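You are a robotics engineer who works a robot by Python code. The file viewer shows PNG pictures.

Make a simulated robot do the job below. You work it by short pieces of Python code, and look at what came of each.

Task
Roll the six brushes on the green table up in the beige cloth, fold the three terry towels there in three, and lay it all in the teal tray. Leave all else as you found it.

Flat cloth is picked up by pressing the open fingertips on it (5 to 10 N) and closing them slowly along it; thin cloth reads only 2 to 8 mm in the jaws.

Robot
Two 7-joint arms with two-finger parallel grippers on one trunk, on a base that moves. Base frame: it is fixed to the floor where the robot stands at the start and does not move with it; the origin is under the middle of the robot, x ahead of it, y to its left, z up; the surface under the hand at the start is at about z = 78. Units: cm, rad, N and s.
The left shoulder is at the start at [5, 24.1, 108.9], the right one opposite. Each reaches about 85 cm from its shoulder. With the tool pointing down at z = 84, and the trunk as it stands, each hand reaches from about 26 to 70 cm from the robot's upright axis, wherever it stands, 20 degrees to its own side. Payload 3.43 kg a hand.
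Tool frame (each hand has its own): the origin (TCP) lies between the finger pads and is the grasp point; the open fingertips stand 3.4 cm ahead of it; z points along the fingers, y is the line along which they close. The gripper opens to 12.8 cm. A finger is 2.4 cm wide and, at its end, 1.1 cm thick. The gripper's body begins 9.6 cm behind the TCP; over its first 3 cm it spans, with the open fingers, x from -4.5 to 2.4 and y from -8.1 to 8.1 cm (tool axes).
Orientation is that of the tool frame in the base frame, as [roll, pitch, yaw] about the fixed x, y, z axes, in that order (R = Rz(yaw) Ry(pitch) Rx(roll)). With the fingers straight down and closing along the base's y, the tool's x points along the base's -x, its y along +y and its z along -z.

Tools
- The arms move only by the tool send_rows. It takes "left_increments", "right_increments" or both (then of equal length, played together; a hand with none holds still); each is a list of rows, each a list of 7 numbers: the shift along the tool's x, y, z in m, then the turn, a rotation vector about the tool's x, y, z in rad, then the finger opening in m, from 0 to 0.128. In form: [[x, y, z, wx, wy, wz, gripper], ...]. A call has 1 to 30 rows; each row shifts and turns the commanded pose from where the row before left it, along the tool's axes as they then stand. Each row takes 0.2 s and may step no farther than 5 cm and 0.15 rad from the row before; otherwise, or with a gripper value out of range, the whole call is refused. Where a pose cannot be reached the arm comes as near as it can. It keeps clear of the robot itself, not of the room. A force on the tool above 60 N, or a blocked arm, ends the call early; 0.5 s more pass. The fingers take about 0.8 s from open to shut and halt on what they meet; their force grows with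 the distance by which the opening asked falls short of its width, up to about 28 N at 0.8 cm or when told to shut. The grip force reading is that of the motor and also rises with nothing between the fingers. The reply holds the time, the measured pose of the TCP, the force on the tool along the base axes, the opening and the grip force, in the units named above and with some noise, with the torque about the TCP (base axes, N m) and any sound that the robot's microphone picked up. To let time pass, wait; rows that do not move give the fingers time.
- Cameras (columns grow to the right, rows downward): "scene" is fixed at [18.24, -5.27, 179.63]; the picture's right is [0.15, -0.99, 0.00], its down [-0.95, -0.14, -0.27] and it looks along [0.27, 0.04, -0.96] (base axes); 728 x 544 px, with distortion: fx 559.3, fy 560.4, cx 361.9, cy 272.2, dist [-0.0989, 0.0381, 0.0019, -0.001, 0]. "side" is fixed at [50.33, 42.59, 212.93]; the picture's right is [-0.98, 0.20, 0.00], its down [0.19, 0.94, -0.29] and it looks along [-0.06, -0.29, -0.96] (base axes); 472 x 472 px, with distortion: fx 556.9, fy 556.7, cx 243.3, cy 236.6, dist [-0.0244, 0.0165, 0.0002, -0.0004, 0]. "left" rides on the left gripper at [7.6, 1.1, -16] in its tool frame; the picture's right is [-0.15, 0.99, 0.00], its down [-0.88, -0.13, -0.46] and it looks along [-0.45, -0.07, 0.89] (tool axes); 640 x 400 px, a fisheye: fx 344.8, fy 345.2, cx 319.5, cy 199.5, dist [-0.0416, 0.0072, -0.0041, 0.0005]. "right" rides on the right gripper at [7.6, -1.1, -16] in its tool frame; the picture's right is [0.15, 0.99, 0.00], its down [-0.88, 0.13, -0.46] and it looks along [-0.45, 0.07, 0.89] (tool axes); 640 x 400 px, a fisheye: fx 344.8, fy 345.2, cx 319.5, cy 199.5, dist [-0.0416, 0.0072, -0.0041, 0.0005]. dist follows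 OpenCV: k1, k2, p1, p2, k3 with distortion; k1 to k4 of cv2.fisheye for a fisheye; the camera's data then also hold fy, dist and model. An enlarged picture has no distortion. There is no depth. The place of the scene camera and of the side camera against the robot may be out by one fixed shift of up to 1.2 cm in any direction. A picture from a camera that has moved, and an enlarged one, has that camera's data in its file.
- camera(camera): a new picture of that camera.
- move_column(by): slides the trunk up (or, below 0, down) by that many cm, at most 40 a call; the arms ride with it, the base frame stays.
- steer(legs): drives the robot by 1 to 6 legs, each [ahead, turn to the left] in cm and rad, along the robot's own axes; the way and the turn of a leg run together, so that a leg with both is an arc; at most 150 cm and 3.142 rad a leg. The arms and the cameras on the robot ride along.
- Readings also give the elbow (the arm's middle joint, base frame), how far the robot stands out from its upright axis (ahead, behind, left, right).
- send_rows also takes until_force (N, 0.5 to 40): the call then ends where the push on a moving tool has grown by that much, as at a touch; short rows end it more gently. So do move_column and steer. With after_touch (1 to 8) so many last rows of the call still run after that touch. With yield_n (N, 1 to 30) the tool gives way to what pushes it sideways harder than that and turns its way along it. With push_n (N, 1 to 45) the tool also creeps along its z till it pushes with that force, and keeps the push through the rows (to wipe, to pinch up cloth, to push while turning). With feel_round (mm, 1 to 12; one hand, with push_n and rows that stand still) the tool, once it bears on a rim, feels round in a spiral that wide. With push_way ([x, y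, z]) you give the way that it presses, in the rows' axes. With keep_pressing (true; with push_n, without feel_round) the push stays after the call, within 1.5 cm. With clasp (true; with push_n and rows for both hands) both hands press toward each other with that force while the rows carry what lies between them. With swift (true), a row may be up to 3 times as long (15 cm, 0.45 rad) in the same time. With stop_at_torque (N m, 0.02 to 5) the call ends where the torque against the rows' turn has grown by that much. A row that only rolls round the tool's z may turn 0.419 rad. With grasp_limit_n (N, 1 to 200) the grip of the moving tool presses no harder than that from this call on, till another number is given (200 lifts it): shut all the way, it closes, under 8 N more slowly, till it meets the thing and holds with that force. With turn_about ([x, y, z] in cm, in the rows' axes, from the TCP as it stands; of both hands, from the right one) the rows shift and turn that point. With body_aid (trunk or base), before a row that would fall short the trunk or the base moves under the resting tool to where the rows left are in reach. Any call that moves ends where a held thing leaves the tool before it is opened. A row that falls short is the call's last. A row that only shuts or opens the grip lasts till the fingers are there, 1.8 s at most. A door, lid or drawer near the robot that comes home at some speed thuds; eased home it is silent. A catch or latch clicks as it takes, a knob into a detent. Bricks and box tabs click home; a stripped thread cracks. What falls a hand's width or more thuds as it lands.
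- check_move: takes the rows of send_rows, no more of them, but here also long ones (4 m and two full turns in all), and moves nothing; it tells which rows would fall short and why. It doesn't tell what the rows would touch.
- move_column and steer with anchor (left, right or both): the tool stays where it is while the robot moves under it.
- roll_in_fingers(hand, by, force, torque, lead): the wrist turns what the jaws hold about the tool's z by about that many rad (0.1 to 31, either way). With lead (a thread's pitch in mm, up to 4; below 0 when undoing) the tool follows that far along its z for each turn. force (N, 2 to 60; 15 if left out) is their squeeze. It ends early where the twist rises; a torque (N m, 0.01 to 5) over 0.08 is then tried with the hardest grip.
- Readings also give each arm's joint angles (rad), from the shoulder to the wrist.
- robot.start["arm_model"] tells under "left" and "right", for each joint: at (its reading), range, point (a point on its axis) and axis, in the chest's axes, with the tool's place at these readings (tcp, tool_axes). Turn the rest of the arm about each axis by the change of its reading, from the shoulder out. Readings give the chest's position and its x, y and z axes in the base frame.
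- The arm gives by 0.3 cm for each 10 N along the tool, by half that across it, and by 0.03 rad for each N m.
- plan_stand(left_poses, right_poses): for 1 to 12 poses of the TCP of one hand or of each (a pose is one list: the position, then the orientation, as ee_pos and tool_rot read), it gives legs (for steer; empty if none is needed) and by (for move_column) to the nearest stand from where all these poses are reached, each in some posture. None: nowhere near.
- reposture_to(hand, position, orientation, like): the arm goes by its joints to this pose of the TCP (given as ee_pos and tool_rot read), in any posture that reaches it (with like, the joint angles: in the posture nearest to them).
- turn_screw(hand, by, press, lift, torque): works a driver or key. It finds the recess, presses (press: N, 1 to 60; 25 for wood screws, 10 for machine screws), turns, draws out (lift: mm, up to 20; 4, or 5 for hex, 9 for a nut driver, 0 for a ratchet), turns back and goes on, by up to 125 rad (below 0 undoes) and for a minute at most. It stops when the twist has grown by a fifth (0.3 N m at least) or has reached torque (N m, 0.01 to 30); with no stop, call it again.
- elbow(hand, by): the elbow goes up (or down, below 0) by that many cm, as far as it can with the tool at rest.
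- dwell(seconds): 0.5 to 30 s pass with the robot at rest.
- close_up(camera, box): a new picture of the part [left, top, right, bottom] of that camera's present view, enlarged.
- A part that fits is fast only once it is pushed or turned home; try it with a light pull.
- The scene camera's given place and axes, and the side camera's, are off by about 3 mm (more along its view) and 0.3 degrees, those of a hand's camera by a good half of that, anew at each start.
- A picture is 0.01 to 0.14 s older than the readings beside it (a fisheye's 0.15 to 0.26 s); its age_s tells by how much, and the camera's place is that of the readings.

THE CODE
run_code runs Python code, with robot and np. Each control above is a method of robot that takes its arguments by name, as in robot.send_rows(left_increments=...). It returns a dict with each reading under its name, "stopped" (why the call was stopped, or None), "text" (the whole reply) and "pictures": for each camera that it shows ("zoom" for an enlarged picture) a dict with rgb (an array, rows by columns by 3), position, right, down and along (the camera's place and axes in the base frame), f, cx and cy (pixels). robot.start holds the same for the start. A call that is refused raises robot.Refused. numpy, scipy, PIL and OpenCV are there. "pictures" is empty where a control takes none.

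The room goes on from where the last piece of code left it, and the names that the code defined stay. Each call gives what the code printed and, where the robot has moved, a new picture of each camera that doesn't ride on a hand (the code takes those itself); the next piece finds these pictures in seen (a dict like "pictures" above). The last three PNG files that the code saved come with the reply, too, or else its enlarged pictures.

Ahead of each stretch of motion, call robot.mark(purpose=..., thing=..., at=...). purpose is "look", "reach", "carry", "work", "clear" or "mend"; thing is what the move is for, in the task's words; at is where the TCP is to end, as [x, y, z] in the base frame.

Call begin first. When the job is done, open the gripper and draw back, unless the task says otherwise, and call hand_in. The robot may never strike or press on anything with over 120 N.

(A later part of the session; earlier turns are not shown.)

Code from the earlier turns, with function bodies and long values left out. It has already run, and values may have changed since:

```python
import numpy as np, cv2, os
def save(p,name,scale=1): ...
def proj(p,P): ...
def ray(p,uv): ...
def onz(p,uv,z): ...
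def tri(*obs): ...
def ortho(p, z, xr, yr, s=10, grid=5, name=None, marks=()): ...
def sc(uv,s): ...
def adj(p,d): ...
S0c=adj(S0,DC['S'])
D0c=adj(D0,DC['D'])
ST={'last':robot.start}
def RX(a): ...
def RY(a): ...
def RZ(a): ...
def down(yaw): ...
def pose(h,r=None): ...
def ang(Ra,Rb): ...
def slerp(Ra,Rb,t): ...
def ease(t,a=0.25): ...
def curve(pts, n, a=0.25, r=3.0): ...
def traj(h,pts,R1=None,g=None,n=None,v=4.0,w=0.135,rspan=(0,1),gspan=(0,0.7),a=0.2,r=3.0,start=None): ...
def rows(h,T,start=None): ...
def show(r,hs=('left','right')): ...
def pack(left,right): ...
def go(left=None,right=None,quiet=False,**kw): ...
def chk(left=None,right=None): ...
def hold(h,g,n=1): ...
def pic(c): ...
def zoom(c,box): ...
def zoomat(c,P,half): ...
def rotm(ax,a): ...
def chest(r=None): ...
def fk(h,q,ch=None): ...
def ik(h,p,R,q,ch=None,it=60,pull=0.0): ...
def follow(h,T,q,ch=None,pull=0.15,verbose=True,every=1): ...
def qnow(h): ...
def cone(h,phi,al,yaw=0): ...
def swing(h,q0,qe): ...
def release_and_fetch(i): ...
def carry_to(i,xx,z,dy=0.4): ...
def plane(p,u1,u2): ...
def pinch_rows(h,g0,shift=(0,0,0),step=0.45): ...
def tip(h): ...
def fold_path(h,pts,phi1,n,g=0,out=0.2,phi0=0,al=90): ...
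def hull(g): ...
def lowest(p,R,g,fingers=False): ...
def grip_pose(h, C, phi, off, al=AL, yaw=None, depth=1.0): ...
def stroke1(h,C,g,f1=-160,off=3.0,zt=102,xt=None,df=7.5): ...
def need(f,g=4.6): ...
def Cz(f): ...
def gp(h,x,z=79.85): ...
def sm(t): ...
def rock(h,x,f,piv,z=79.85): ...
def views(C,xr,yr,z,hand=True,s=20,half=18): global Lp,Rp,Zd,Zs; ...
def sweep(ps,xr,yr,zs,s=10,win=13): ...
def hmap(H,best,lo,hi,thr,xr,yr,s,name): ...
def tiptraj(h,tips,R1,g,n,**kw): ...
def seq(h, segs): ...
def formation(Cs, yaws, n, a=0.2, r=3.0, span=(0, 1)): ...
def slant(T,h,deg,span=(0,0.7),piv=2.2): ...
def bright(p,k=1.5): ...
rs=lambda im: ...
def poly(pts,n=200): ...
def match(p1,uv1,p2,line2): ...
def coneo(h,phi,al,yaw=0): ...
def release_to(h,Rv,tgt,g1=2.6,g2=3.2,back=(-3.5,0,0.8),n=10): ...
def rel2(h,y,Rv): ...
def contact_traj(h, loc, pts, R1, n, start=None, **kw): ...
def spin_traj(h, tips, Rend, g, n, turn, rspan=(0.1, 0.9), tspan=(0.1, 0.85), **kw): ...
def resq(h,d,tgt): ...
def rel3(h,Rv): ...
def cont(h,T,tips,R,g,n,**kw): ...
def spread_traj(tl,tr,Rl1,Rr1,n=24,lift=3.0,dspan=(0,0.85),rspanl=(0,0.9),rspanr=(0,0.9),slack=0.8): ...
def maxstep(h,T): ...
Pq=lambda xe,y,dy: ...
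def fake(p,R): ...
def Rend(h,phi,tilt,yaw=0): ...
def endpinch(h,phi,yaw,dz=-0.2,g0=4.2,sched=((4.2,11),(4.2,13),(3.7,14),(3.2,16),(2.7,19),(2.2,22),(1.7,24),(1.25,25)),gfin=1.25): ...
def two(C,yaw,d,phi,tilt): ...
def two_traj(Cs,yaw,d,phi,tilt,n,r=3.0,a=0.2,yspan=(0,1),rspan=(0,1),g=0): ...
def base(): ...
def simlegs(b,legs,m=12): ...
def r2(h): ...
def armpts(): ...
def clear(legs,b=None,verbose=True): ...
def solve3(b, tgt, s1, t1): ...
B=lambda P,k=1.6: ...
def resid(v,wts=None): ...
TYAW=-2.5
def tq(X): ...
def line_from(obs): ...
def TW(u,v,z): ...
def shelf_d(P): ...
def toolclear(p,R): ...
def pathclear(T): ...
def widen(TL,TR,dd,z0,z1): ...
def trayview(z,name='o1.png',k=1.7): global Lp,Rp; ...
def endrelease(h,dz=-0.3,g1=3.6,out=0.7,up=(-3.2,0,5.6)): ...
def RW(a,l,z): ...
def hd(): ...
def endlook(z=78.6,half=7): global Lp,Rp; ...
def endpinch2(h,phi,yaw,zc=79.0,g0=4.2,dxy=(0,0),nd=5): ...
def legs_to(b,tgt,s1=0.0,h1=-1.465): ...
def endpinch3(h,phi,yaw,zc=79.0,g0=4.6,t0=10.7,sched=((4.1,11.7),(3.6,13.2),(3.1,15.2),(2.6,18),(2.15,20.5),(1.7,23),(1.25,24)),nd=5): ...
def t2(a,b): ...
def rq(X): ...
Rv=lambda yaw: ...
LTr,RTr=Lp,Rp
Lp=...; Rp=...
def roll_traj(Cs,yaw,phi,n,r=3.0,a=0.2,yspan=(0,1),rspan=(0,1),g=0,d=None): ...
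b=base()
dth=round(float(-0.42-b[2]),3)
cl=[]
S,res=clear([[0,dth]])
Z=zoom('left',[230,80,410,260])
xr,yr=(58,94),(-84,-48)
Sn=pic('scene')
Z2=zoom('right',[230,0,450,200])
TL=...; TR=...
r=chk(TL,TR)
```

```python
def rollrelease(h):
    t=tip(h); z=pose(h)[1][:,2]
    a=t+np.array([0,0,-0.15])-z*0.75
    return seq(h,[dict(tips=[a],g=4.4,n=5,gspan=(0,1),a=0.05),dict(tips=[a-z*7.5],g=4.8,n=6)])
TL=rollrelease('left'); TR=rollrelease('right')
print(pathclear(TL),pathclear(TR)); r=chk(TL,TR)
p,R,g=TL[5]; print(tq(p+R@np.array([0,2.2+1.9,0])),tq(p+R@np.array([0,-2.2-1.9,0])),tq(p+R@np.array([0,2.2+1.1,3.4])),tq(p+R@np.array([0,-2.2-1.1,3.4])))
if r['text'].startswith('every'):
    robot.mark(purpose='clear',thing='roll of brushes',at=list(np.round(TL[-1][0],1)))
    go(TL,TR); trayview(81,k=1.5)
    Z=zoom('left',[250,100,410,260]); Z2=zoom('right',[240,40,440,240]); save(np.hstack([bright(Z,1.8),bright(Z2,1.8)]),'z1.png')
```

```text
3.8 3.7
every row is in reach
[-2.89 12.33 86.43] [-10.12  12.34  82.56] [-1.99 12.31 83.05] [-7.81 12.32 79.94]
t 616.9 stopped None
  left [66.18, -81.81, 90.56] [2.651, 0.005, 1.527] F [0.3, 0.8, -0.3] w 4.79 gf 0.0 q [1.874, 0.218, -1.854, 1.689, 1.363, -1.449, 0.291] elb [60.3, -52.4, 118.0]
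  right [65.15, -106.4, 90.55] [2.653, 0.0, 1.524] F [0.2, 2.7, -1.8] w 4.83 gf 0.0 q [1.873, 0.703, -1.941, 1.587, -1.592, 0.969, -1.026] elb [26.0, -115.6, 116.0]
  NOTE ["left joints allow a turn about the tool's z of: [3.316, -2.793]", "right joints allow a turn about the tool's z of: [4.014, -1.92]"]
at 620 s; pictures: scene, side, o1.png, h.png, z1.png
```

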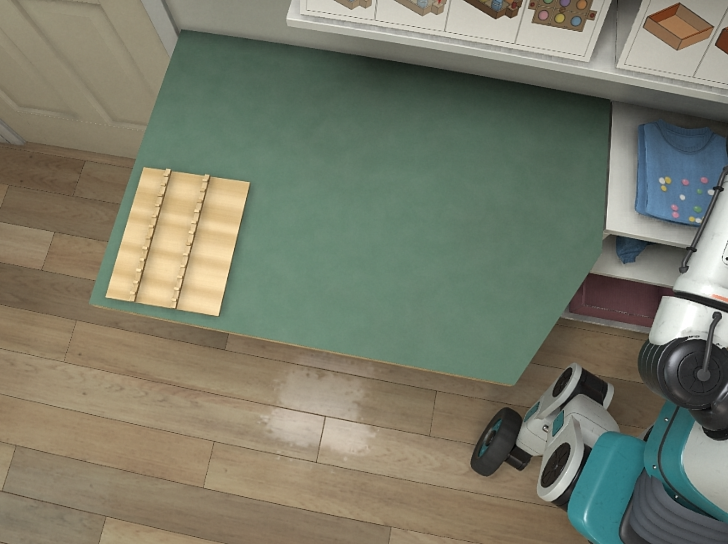

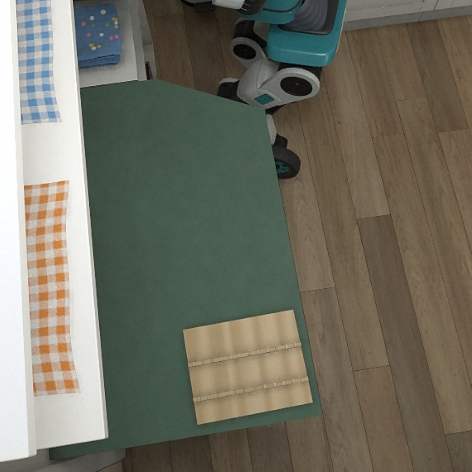

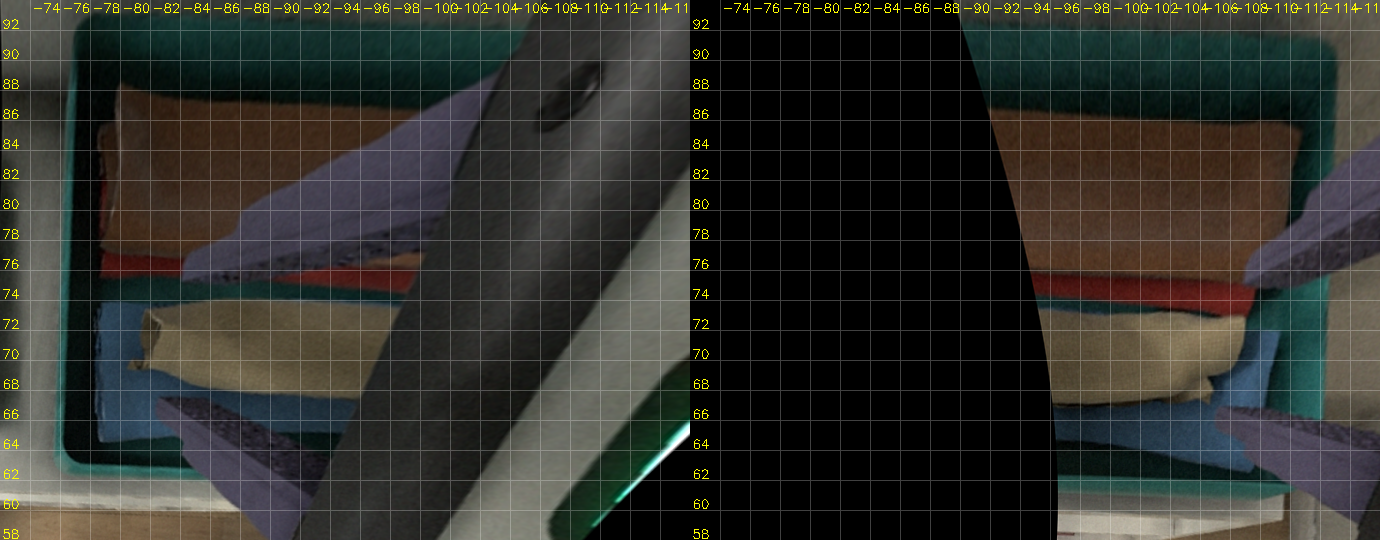

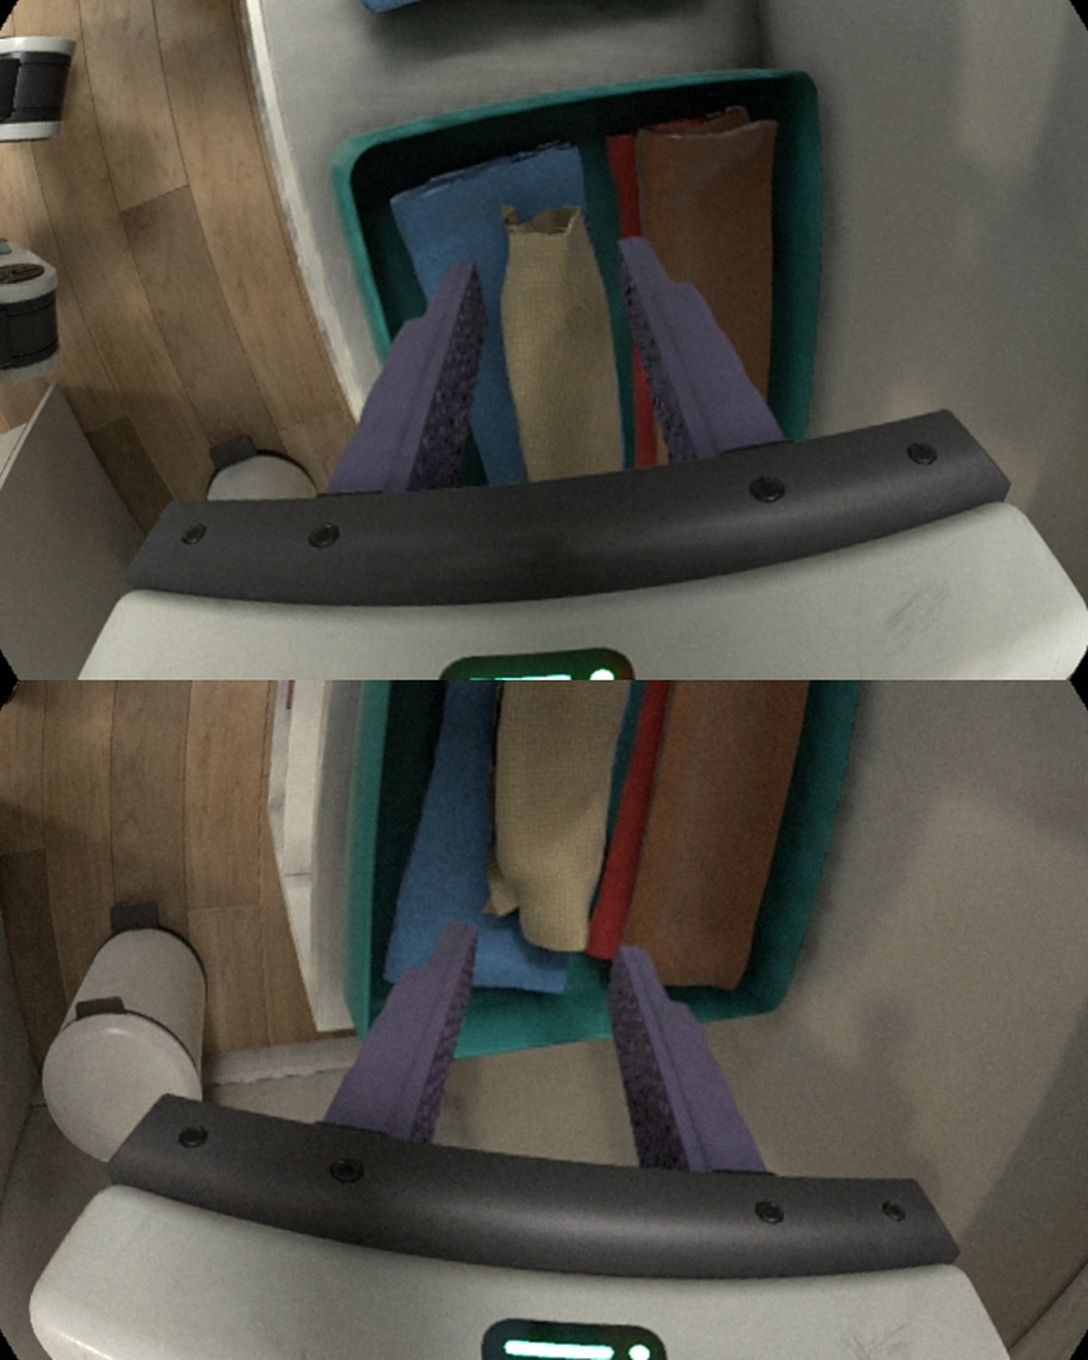

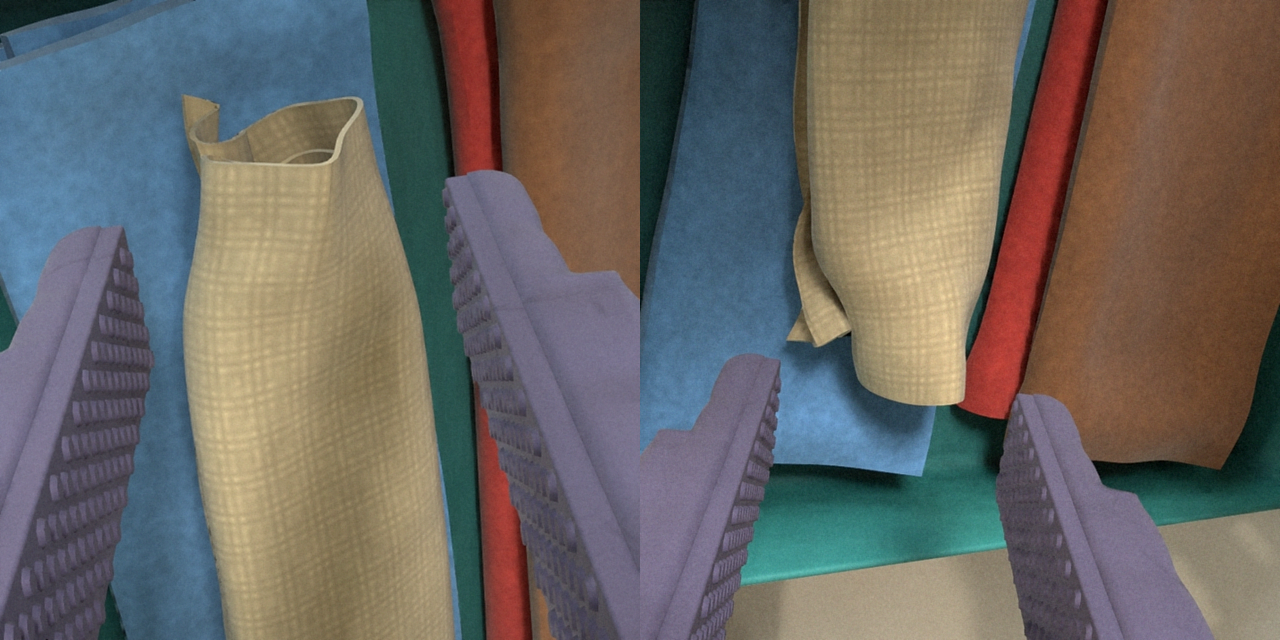

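```python
h0=hd(); R1=RZ(h0+4)@RY(-18)@down(-90)
TL=seq('left',[dict(tips=[TW(-12.5,13,91),RW(43,15,93)],R=R1,g=8,n=10,r=4,rspan=(0.2,1),gspan=(0.3,0.9))])
TR=seq('right',[dict(tips=[TW(-12.5,-12,91),RW(43,-11,93)],R=R1,g=8,n=10,r=4,rspan=(0.2,1),gspan=(0.3,0.9))])
print(pathclear(TL),pathclear(TR),maxstep('left',TL),maxstep('right',TR))
follow('left',TL,qnow('left'),every=4,pull=0)
r=chk(TL,TR)
if r['text'].startswith('every') and min(pathclear(TL),pathclear(TR))>2.5:
    robot.mark(purpose='clear',thing='roll of brushes',at=list(np.round(TL[-1][0],1)))
    go(TL,TR); trayview(80.5,k=1.5); LF,RF=Lp,Rp
    Z=zoom('left',[360,30,600,270]); Z2=zoom('right',[360,0,620,260]); save(np.hstack([bright(Z,1.8),bright(Z2,1.8)]),'z1.png',1.2)
```

```text
3.6 3.8 (np.float64(2.2), np.float64(0.056)) (np.float64(2.79), np.float64(0.055))
0 [ 65.8 -81.7  90.9] [ 1.88  0.22 -1.85  1.7   1.37 -1.46  0.3 ] err 0.00 0.000 margin 0.55 elb [ 60. -52. 118.] wr [ 55. -81. 112.]
4 [ 61.7 -77.1  94.7] [ 1.97  0.38 -1.76  1.94  1.49 -1.5   0.23] err 0.00 0.000 margin 0.51 elb [ 60. -47. 120.] wr [ 52. -76. 116.]
8 [ 61.5 -68.9  96.1] [ 2.    0.71 -1.72  2.13  1.6  -1.49 -0.08] err 0.00 0.000 margin 0.38 elb [ 60. -37. 119.] wr [ 54. -66. 119.]
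9 [ 61.5 -68.4  96.2] [ 2.01  0.73 -1.72  2.14  1.61 -1.49 -0.11] err 0.00 0.000 margin 0.37 elb [ 60. -36. 119.] wr [ 55. -66. 119.]
every row is in reach
t 624.2 stopped None
  left [61.45, -68.48, 96.27] [2.829, -0.005, 1.213] F [0.7, 1.8, -0.1] w 7.88 gf 0.0 q [2.002, 0.728, -1.705, 2.138, 1.613, -1.499, -0.112] elb [59.6, -36.4, 119.2]
  right [50.7, -92.18, 96.25] [2.829, 0.002, 1.22] F [1.3, 1.3, 1.0] w 7.84 gf 0.1 q [2.162, 0.618, -1.878, 2.112, -1.442, 1.314, -0.194] elb [25.4, -112.9, 123.4]
  NOTE ["left joints allow a turn about the tool's z of: [2.793, -3.142]", "right joints allow a turn about the tool's z of: [3.491, -2.793]"]
at 624 s; pictures: scene, side, o1.png, h.png, z1.png
```

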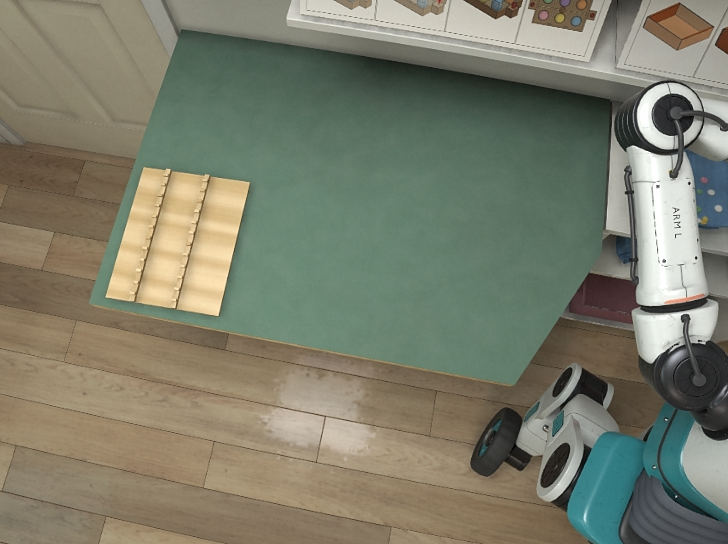

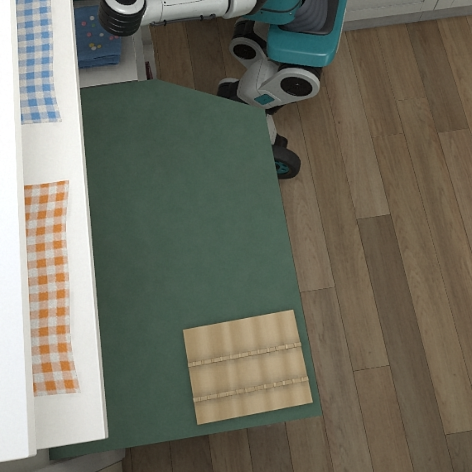

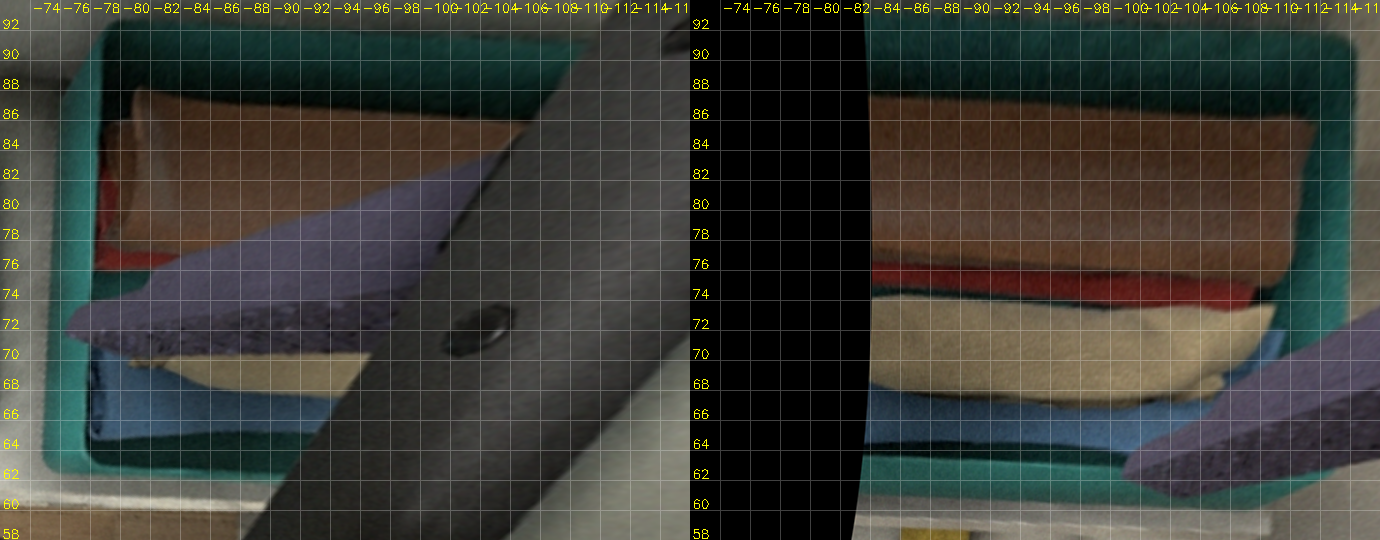

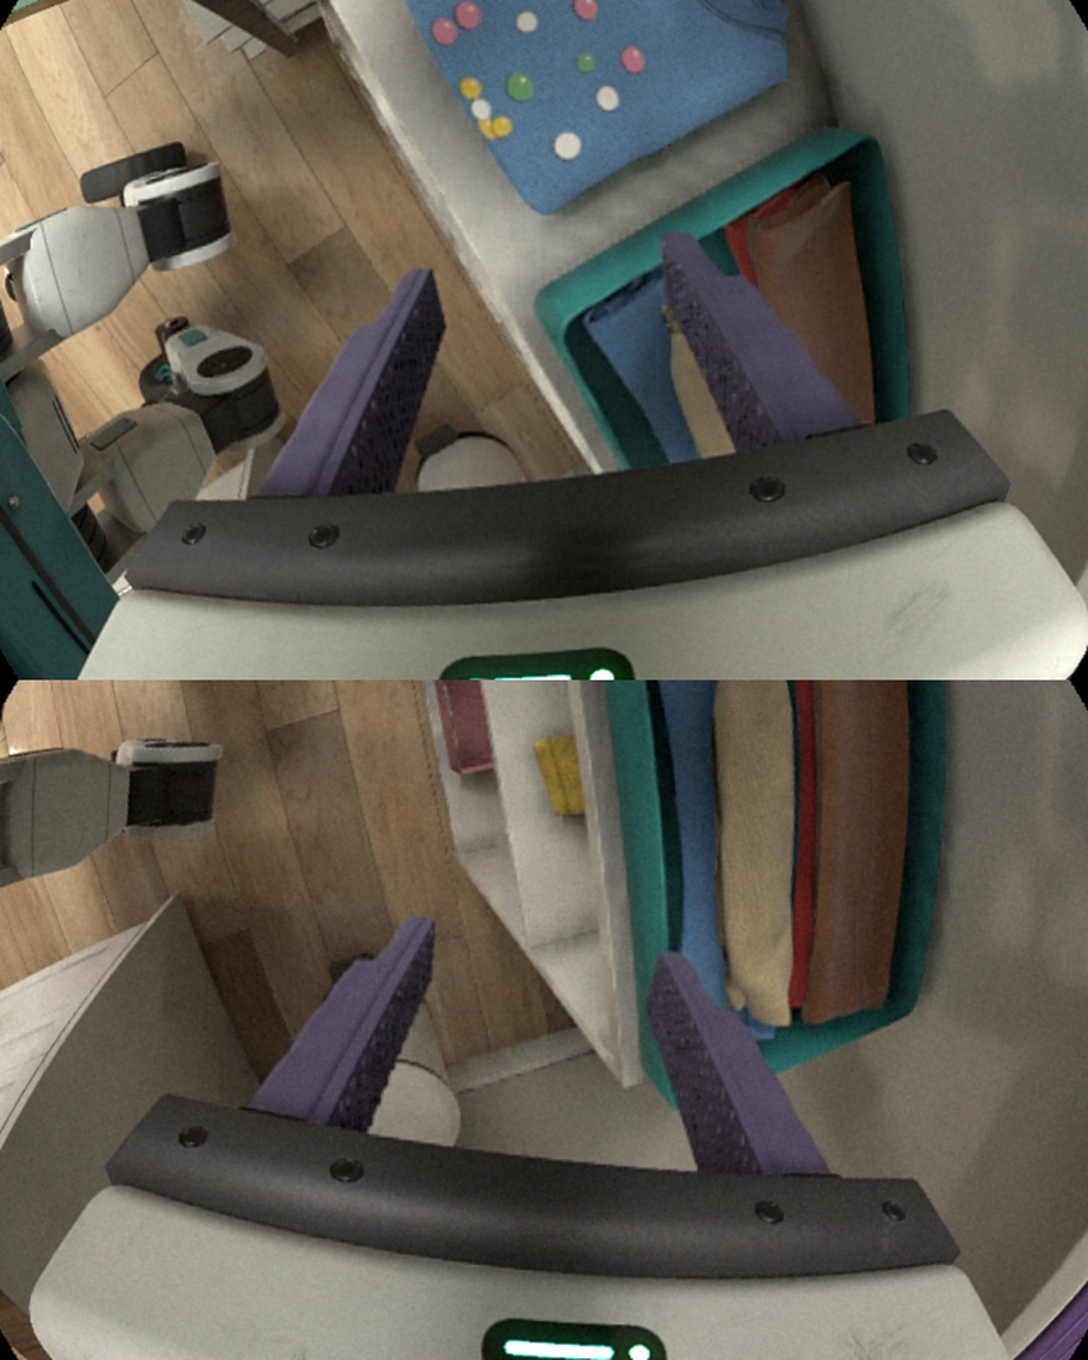

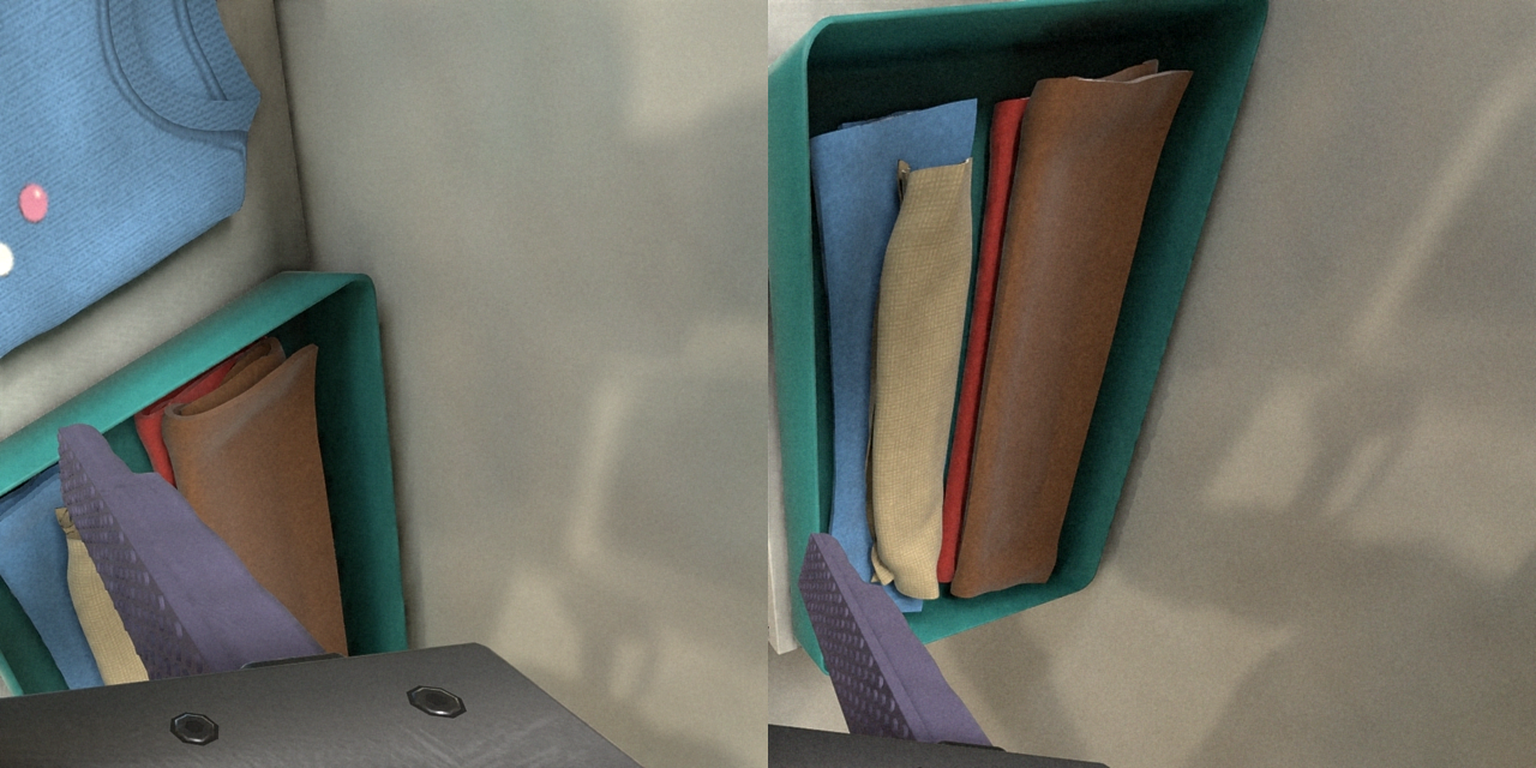

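```python
k=1.2
for n,a,b in [('brown top corner',(316,345),(1192-768,70)),('brown lower corner',(278,339),(1157-768,60)),('brown near fold top',(172,410),(1040-768,82)),('tray far-left rim',(372,277),(1267-768,2))]:
    X,e=tri((Z,(a[0]/k,a[1]/k)),(Z2,(b[0]/k,b[1]/k))); print(n,X,e,tq(X))
r=robot.dwell(seconds=4); ST['last']=r; show(r)
Z3=zoom('right',[360,0,620,260]); Z4=zoom('left',[300,60,540,300])
d=np.abs(cv2.GaussianBlur(Z3['rgb'],(0,0),2).astype(float)-cv2.GaussianBlur(Z2['rgb'],(0,0),2)).max(-1); print('change',np.percentile(d,[50,99,99.9]))
Z5=zoom('right',[395,0,560,165]); save(np.hstack([bright(Z3,1.9),bright(Z5,1.9)]),'z1.png',1.25)
Sn=pic('scene'); Dn=pic('side'); xr,yr=(30,66),(18,52)
save(np.hstack([ortho(D0c,79,xr,yr,s=16,grid=2),ortho(Dn,79,xr,yr,s=16,grid=2)]),'o1.png')
```

```text
brown top corner [ 85.76 -79.46  83.04] [0.2 0.2] [ 9.79 15.53 83.04]
brown lower corner [ 84.68 -78.6   81.76] [0.17 0.17] [ 8.68 16.34 81.76]
brown near fold top [ 77.44 -78.63  81.48] [0.35 0.35] [ 1.44 16.   81.48]
tray far-left rim [ 89.11 -77.42  83.67] [0.25 0.25] [13.05 17.72 83.67]
t 628.2 stopped None
  left [61.48, -68.47, 96.27] [2.829, -0.005, 1.215] F [0.6, 1.7, -0.2] w 7.88 gf 0.1 q [2.002, 0.728, -1.705, 2.136, 1.613, -1.501, -0.11] elb [59.6, -36.4, 119.2]
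  right [50.73, -92.2, 96.21] [2.829, 0.0, 1.222] F [1.5, 1.5, 1.0] w 7.84 gf 0.0 q [2.161, 0.62, -1.878, 2.112, -1.443, 1.314, -0.195] elb [25.4, -112.9, 123.4]
change [ 3. 26. 44.]
at 628 s; pictures: scene, side, z1.png, o1.png
```

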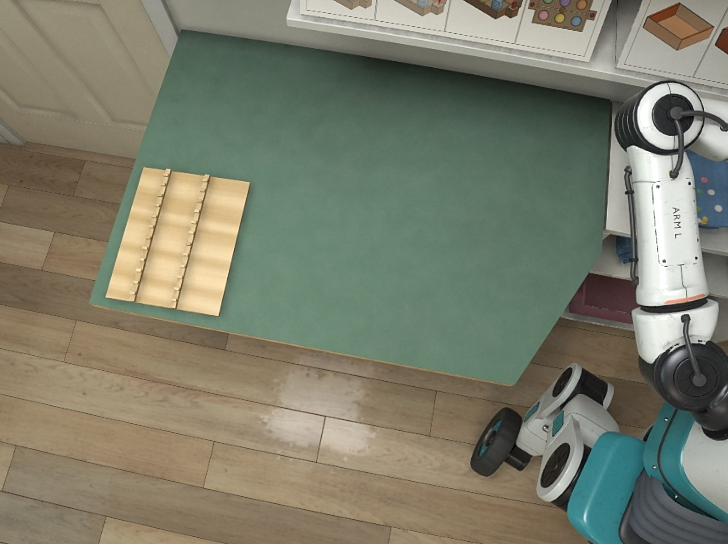

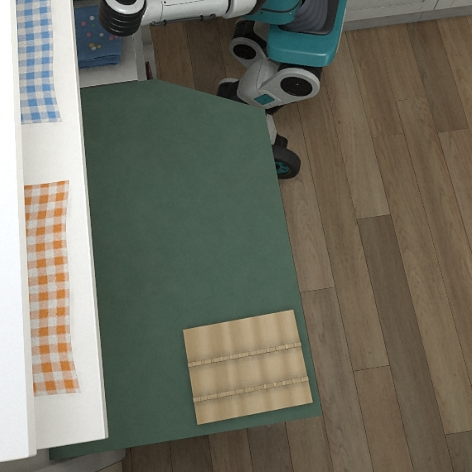

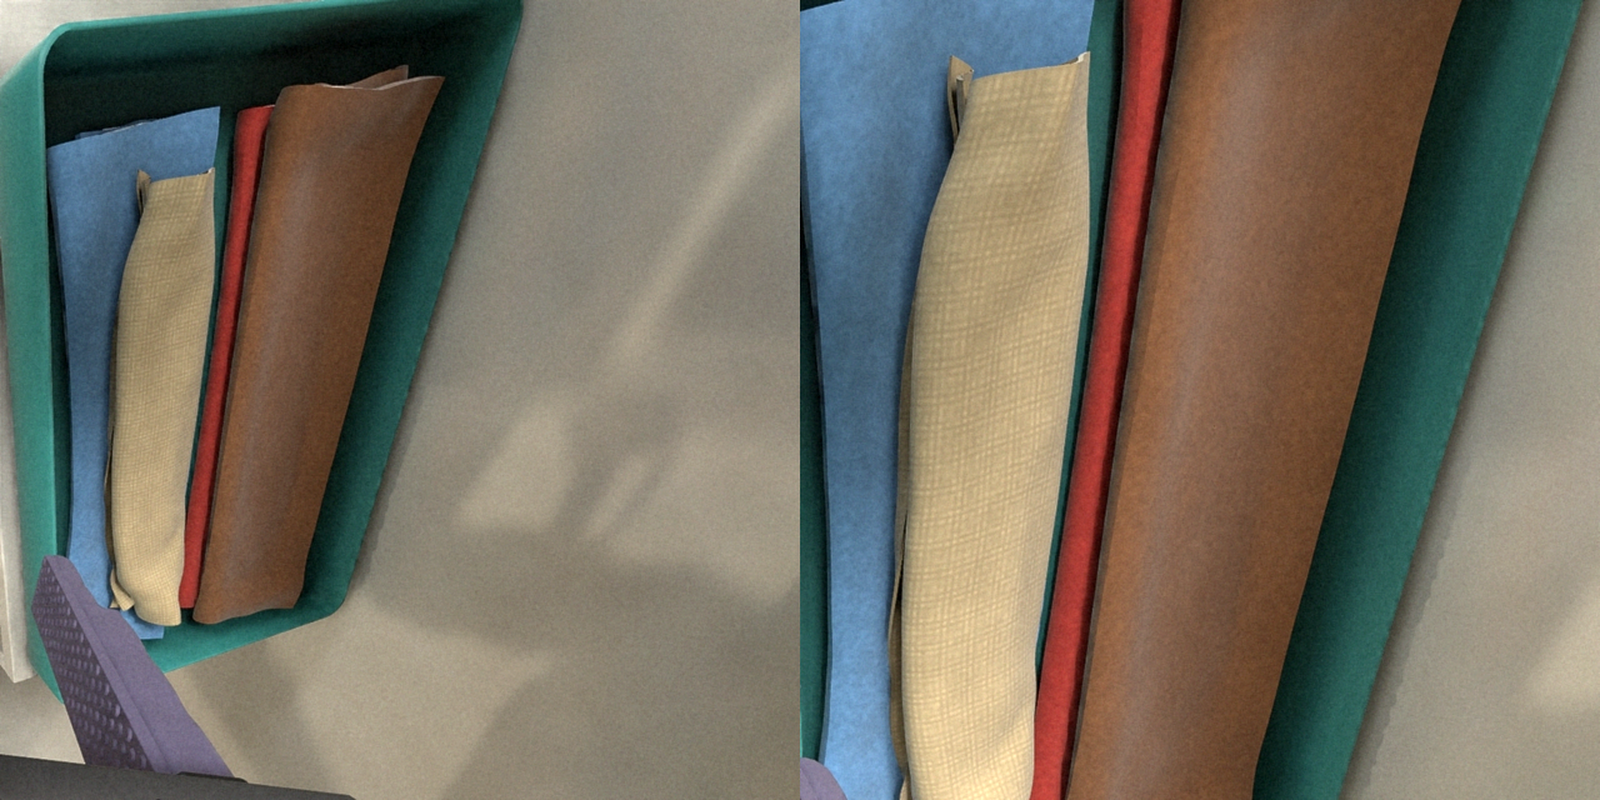

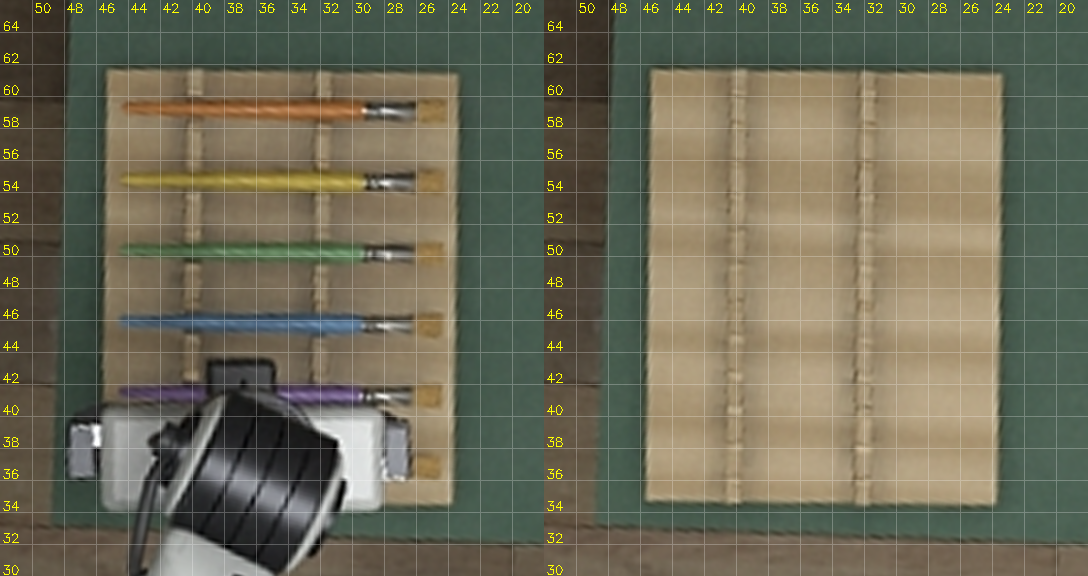

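Request:
hand_in()

```text
Handed in.
```

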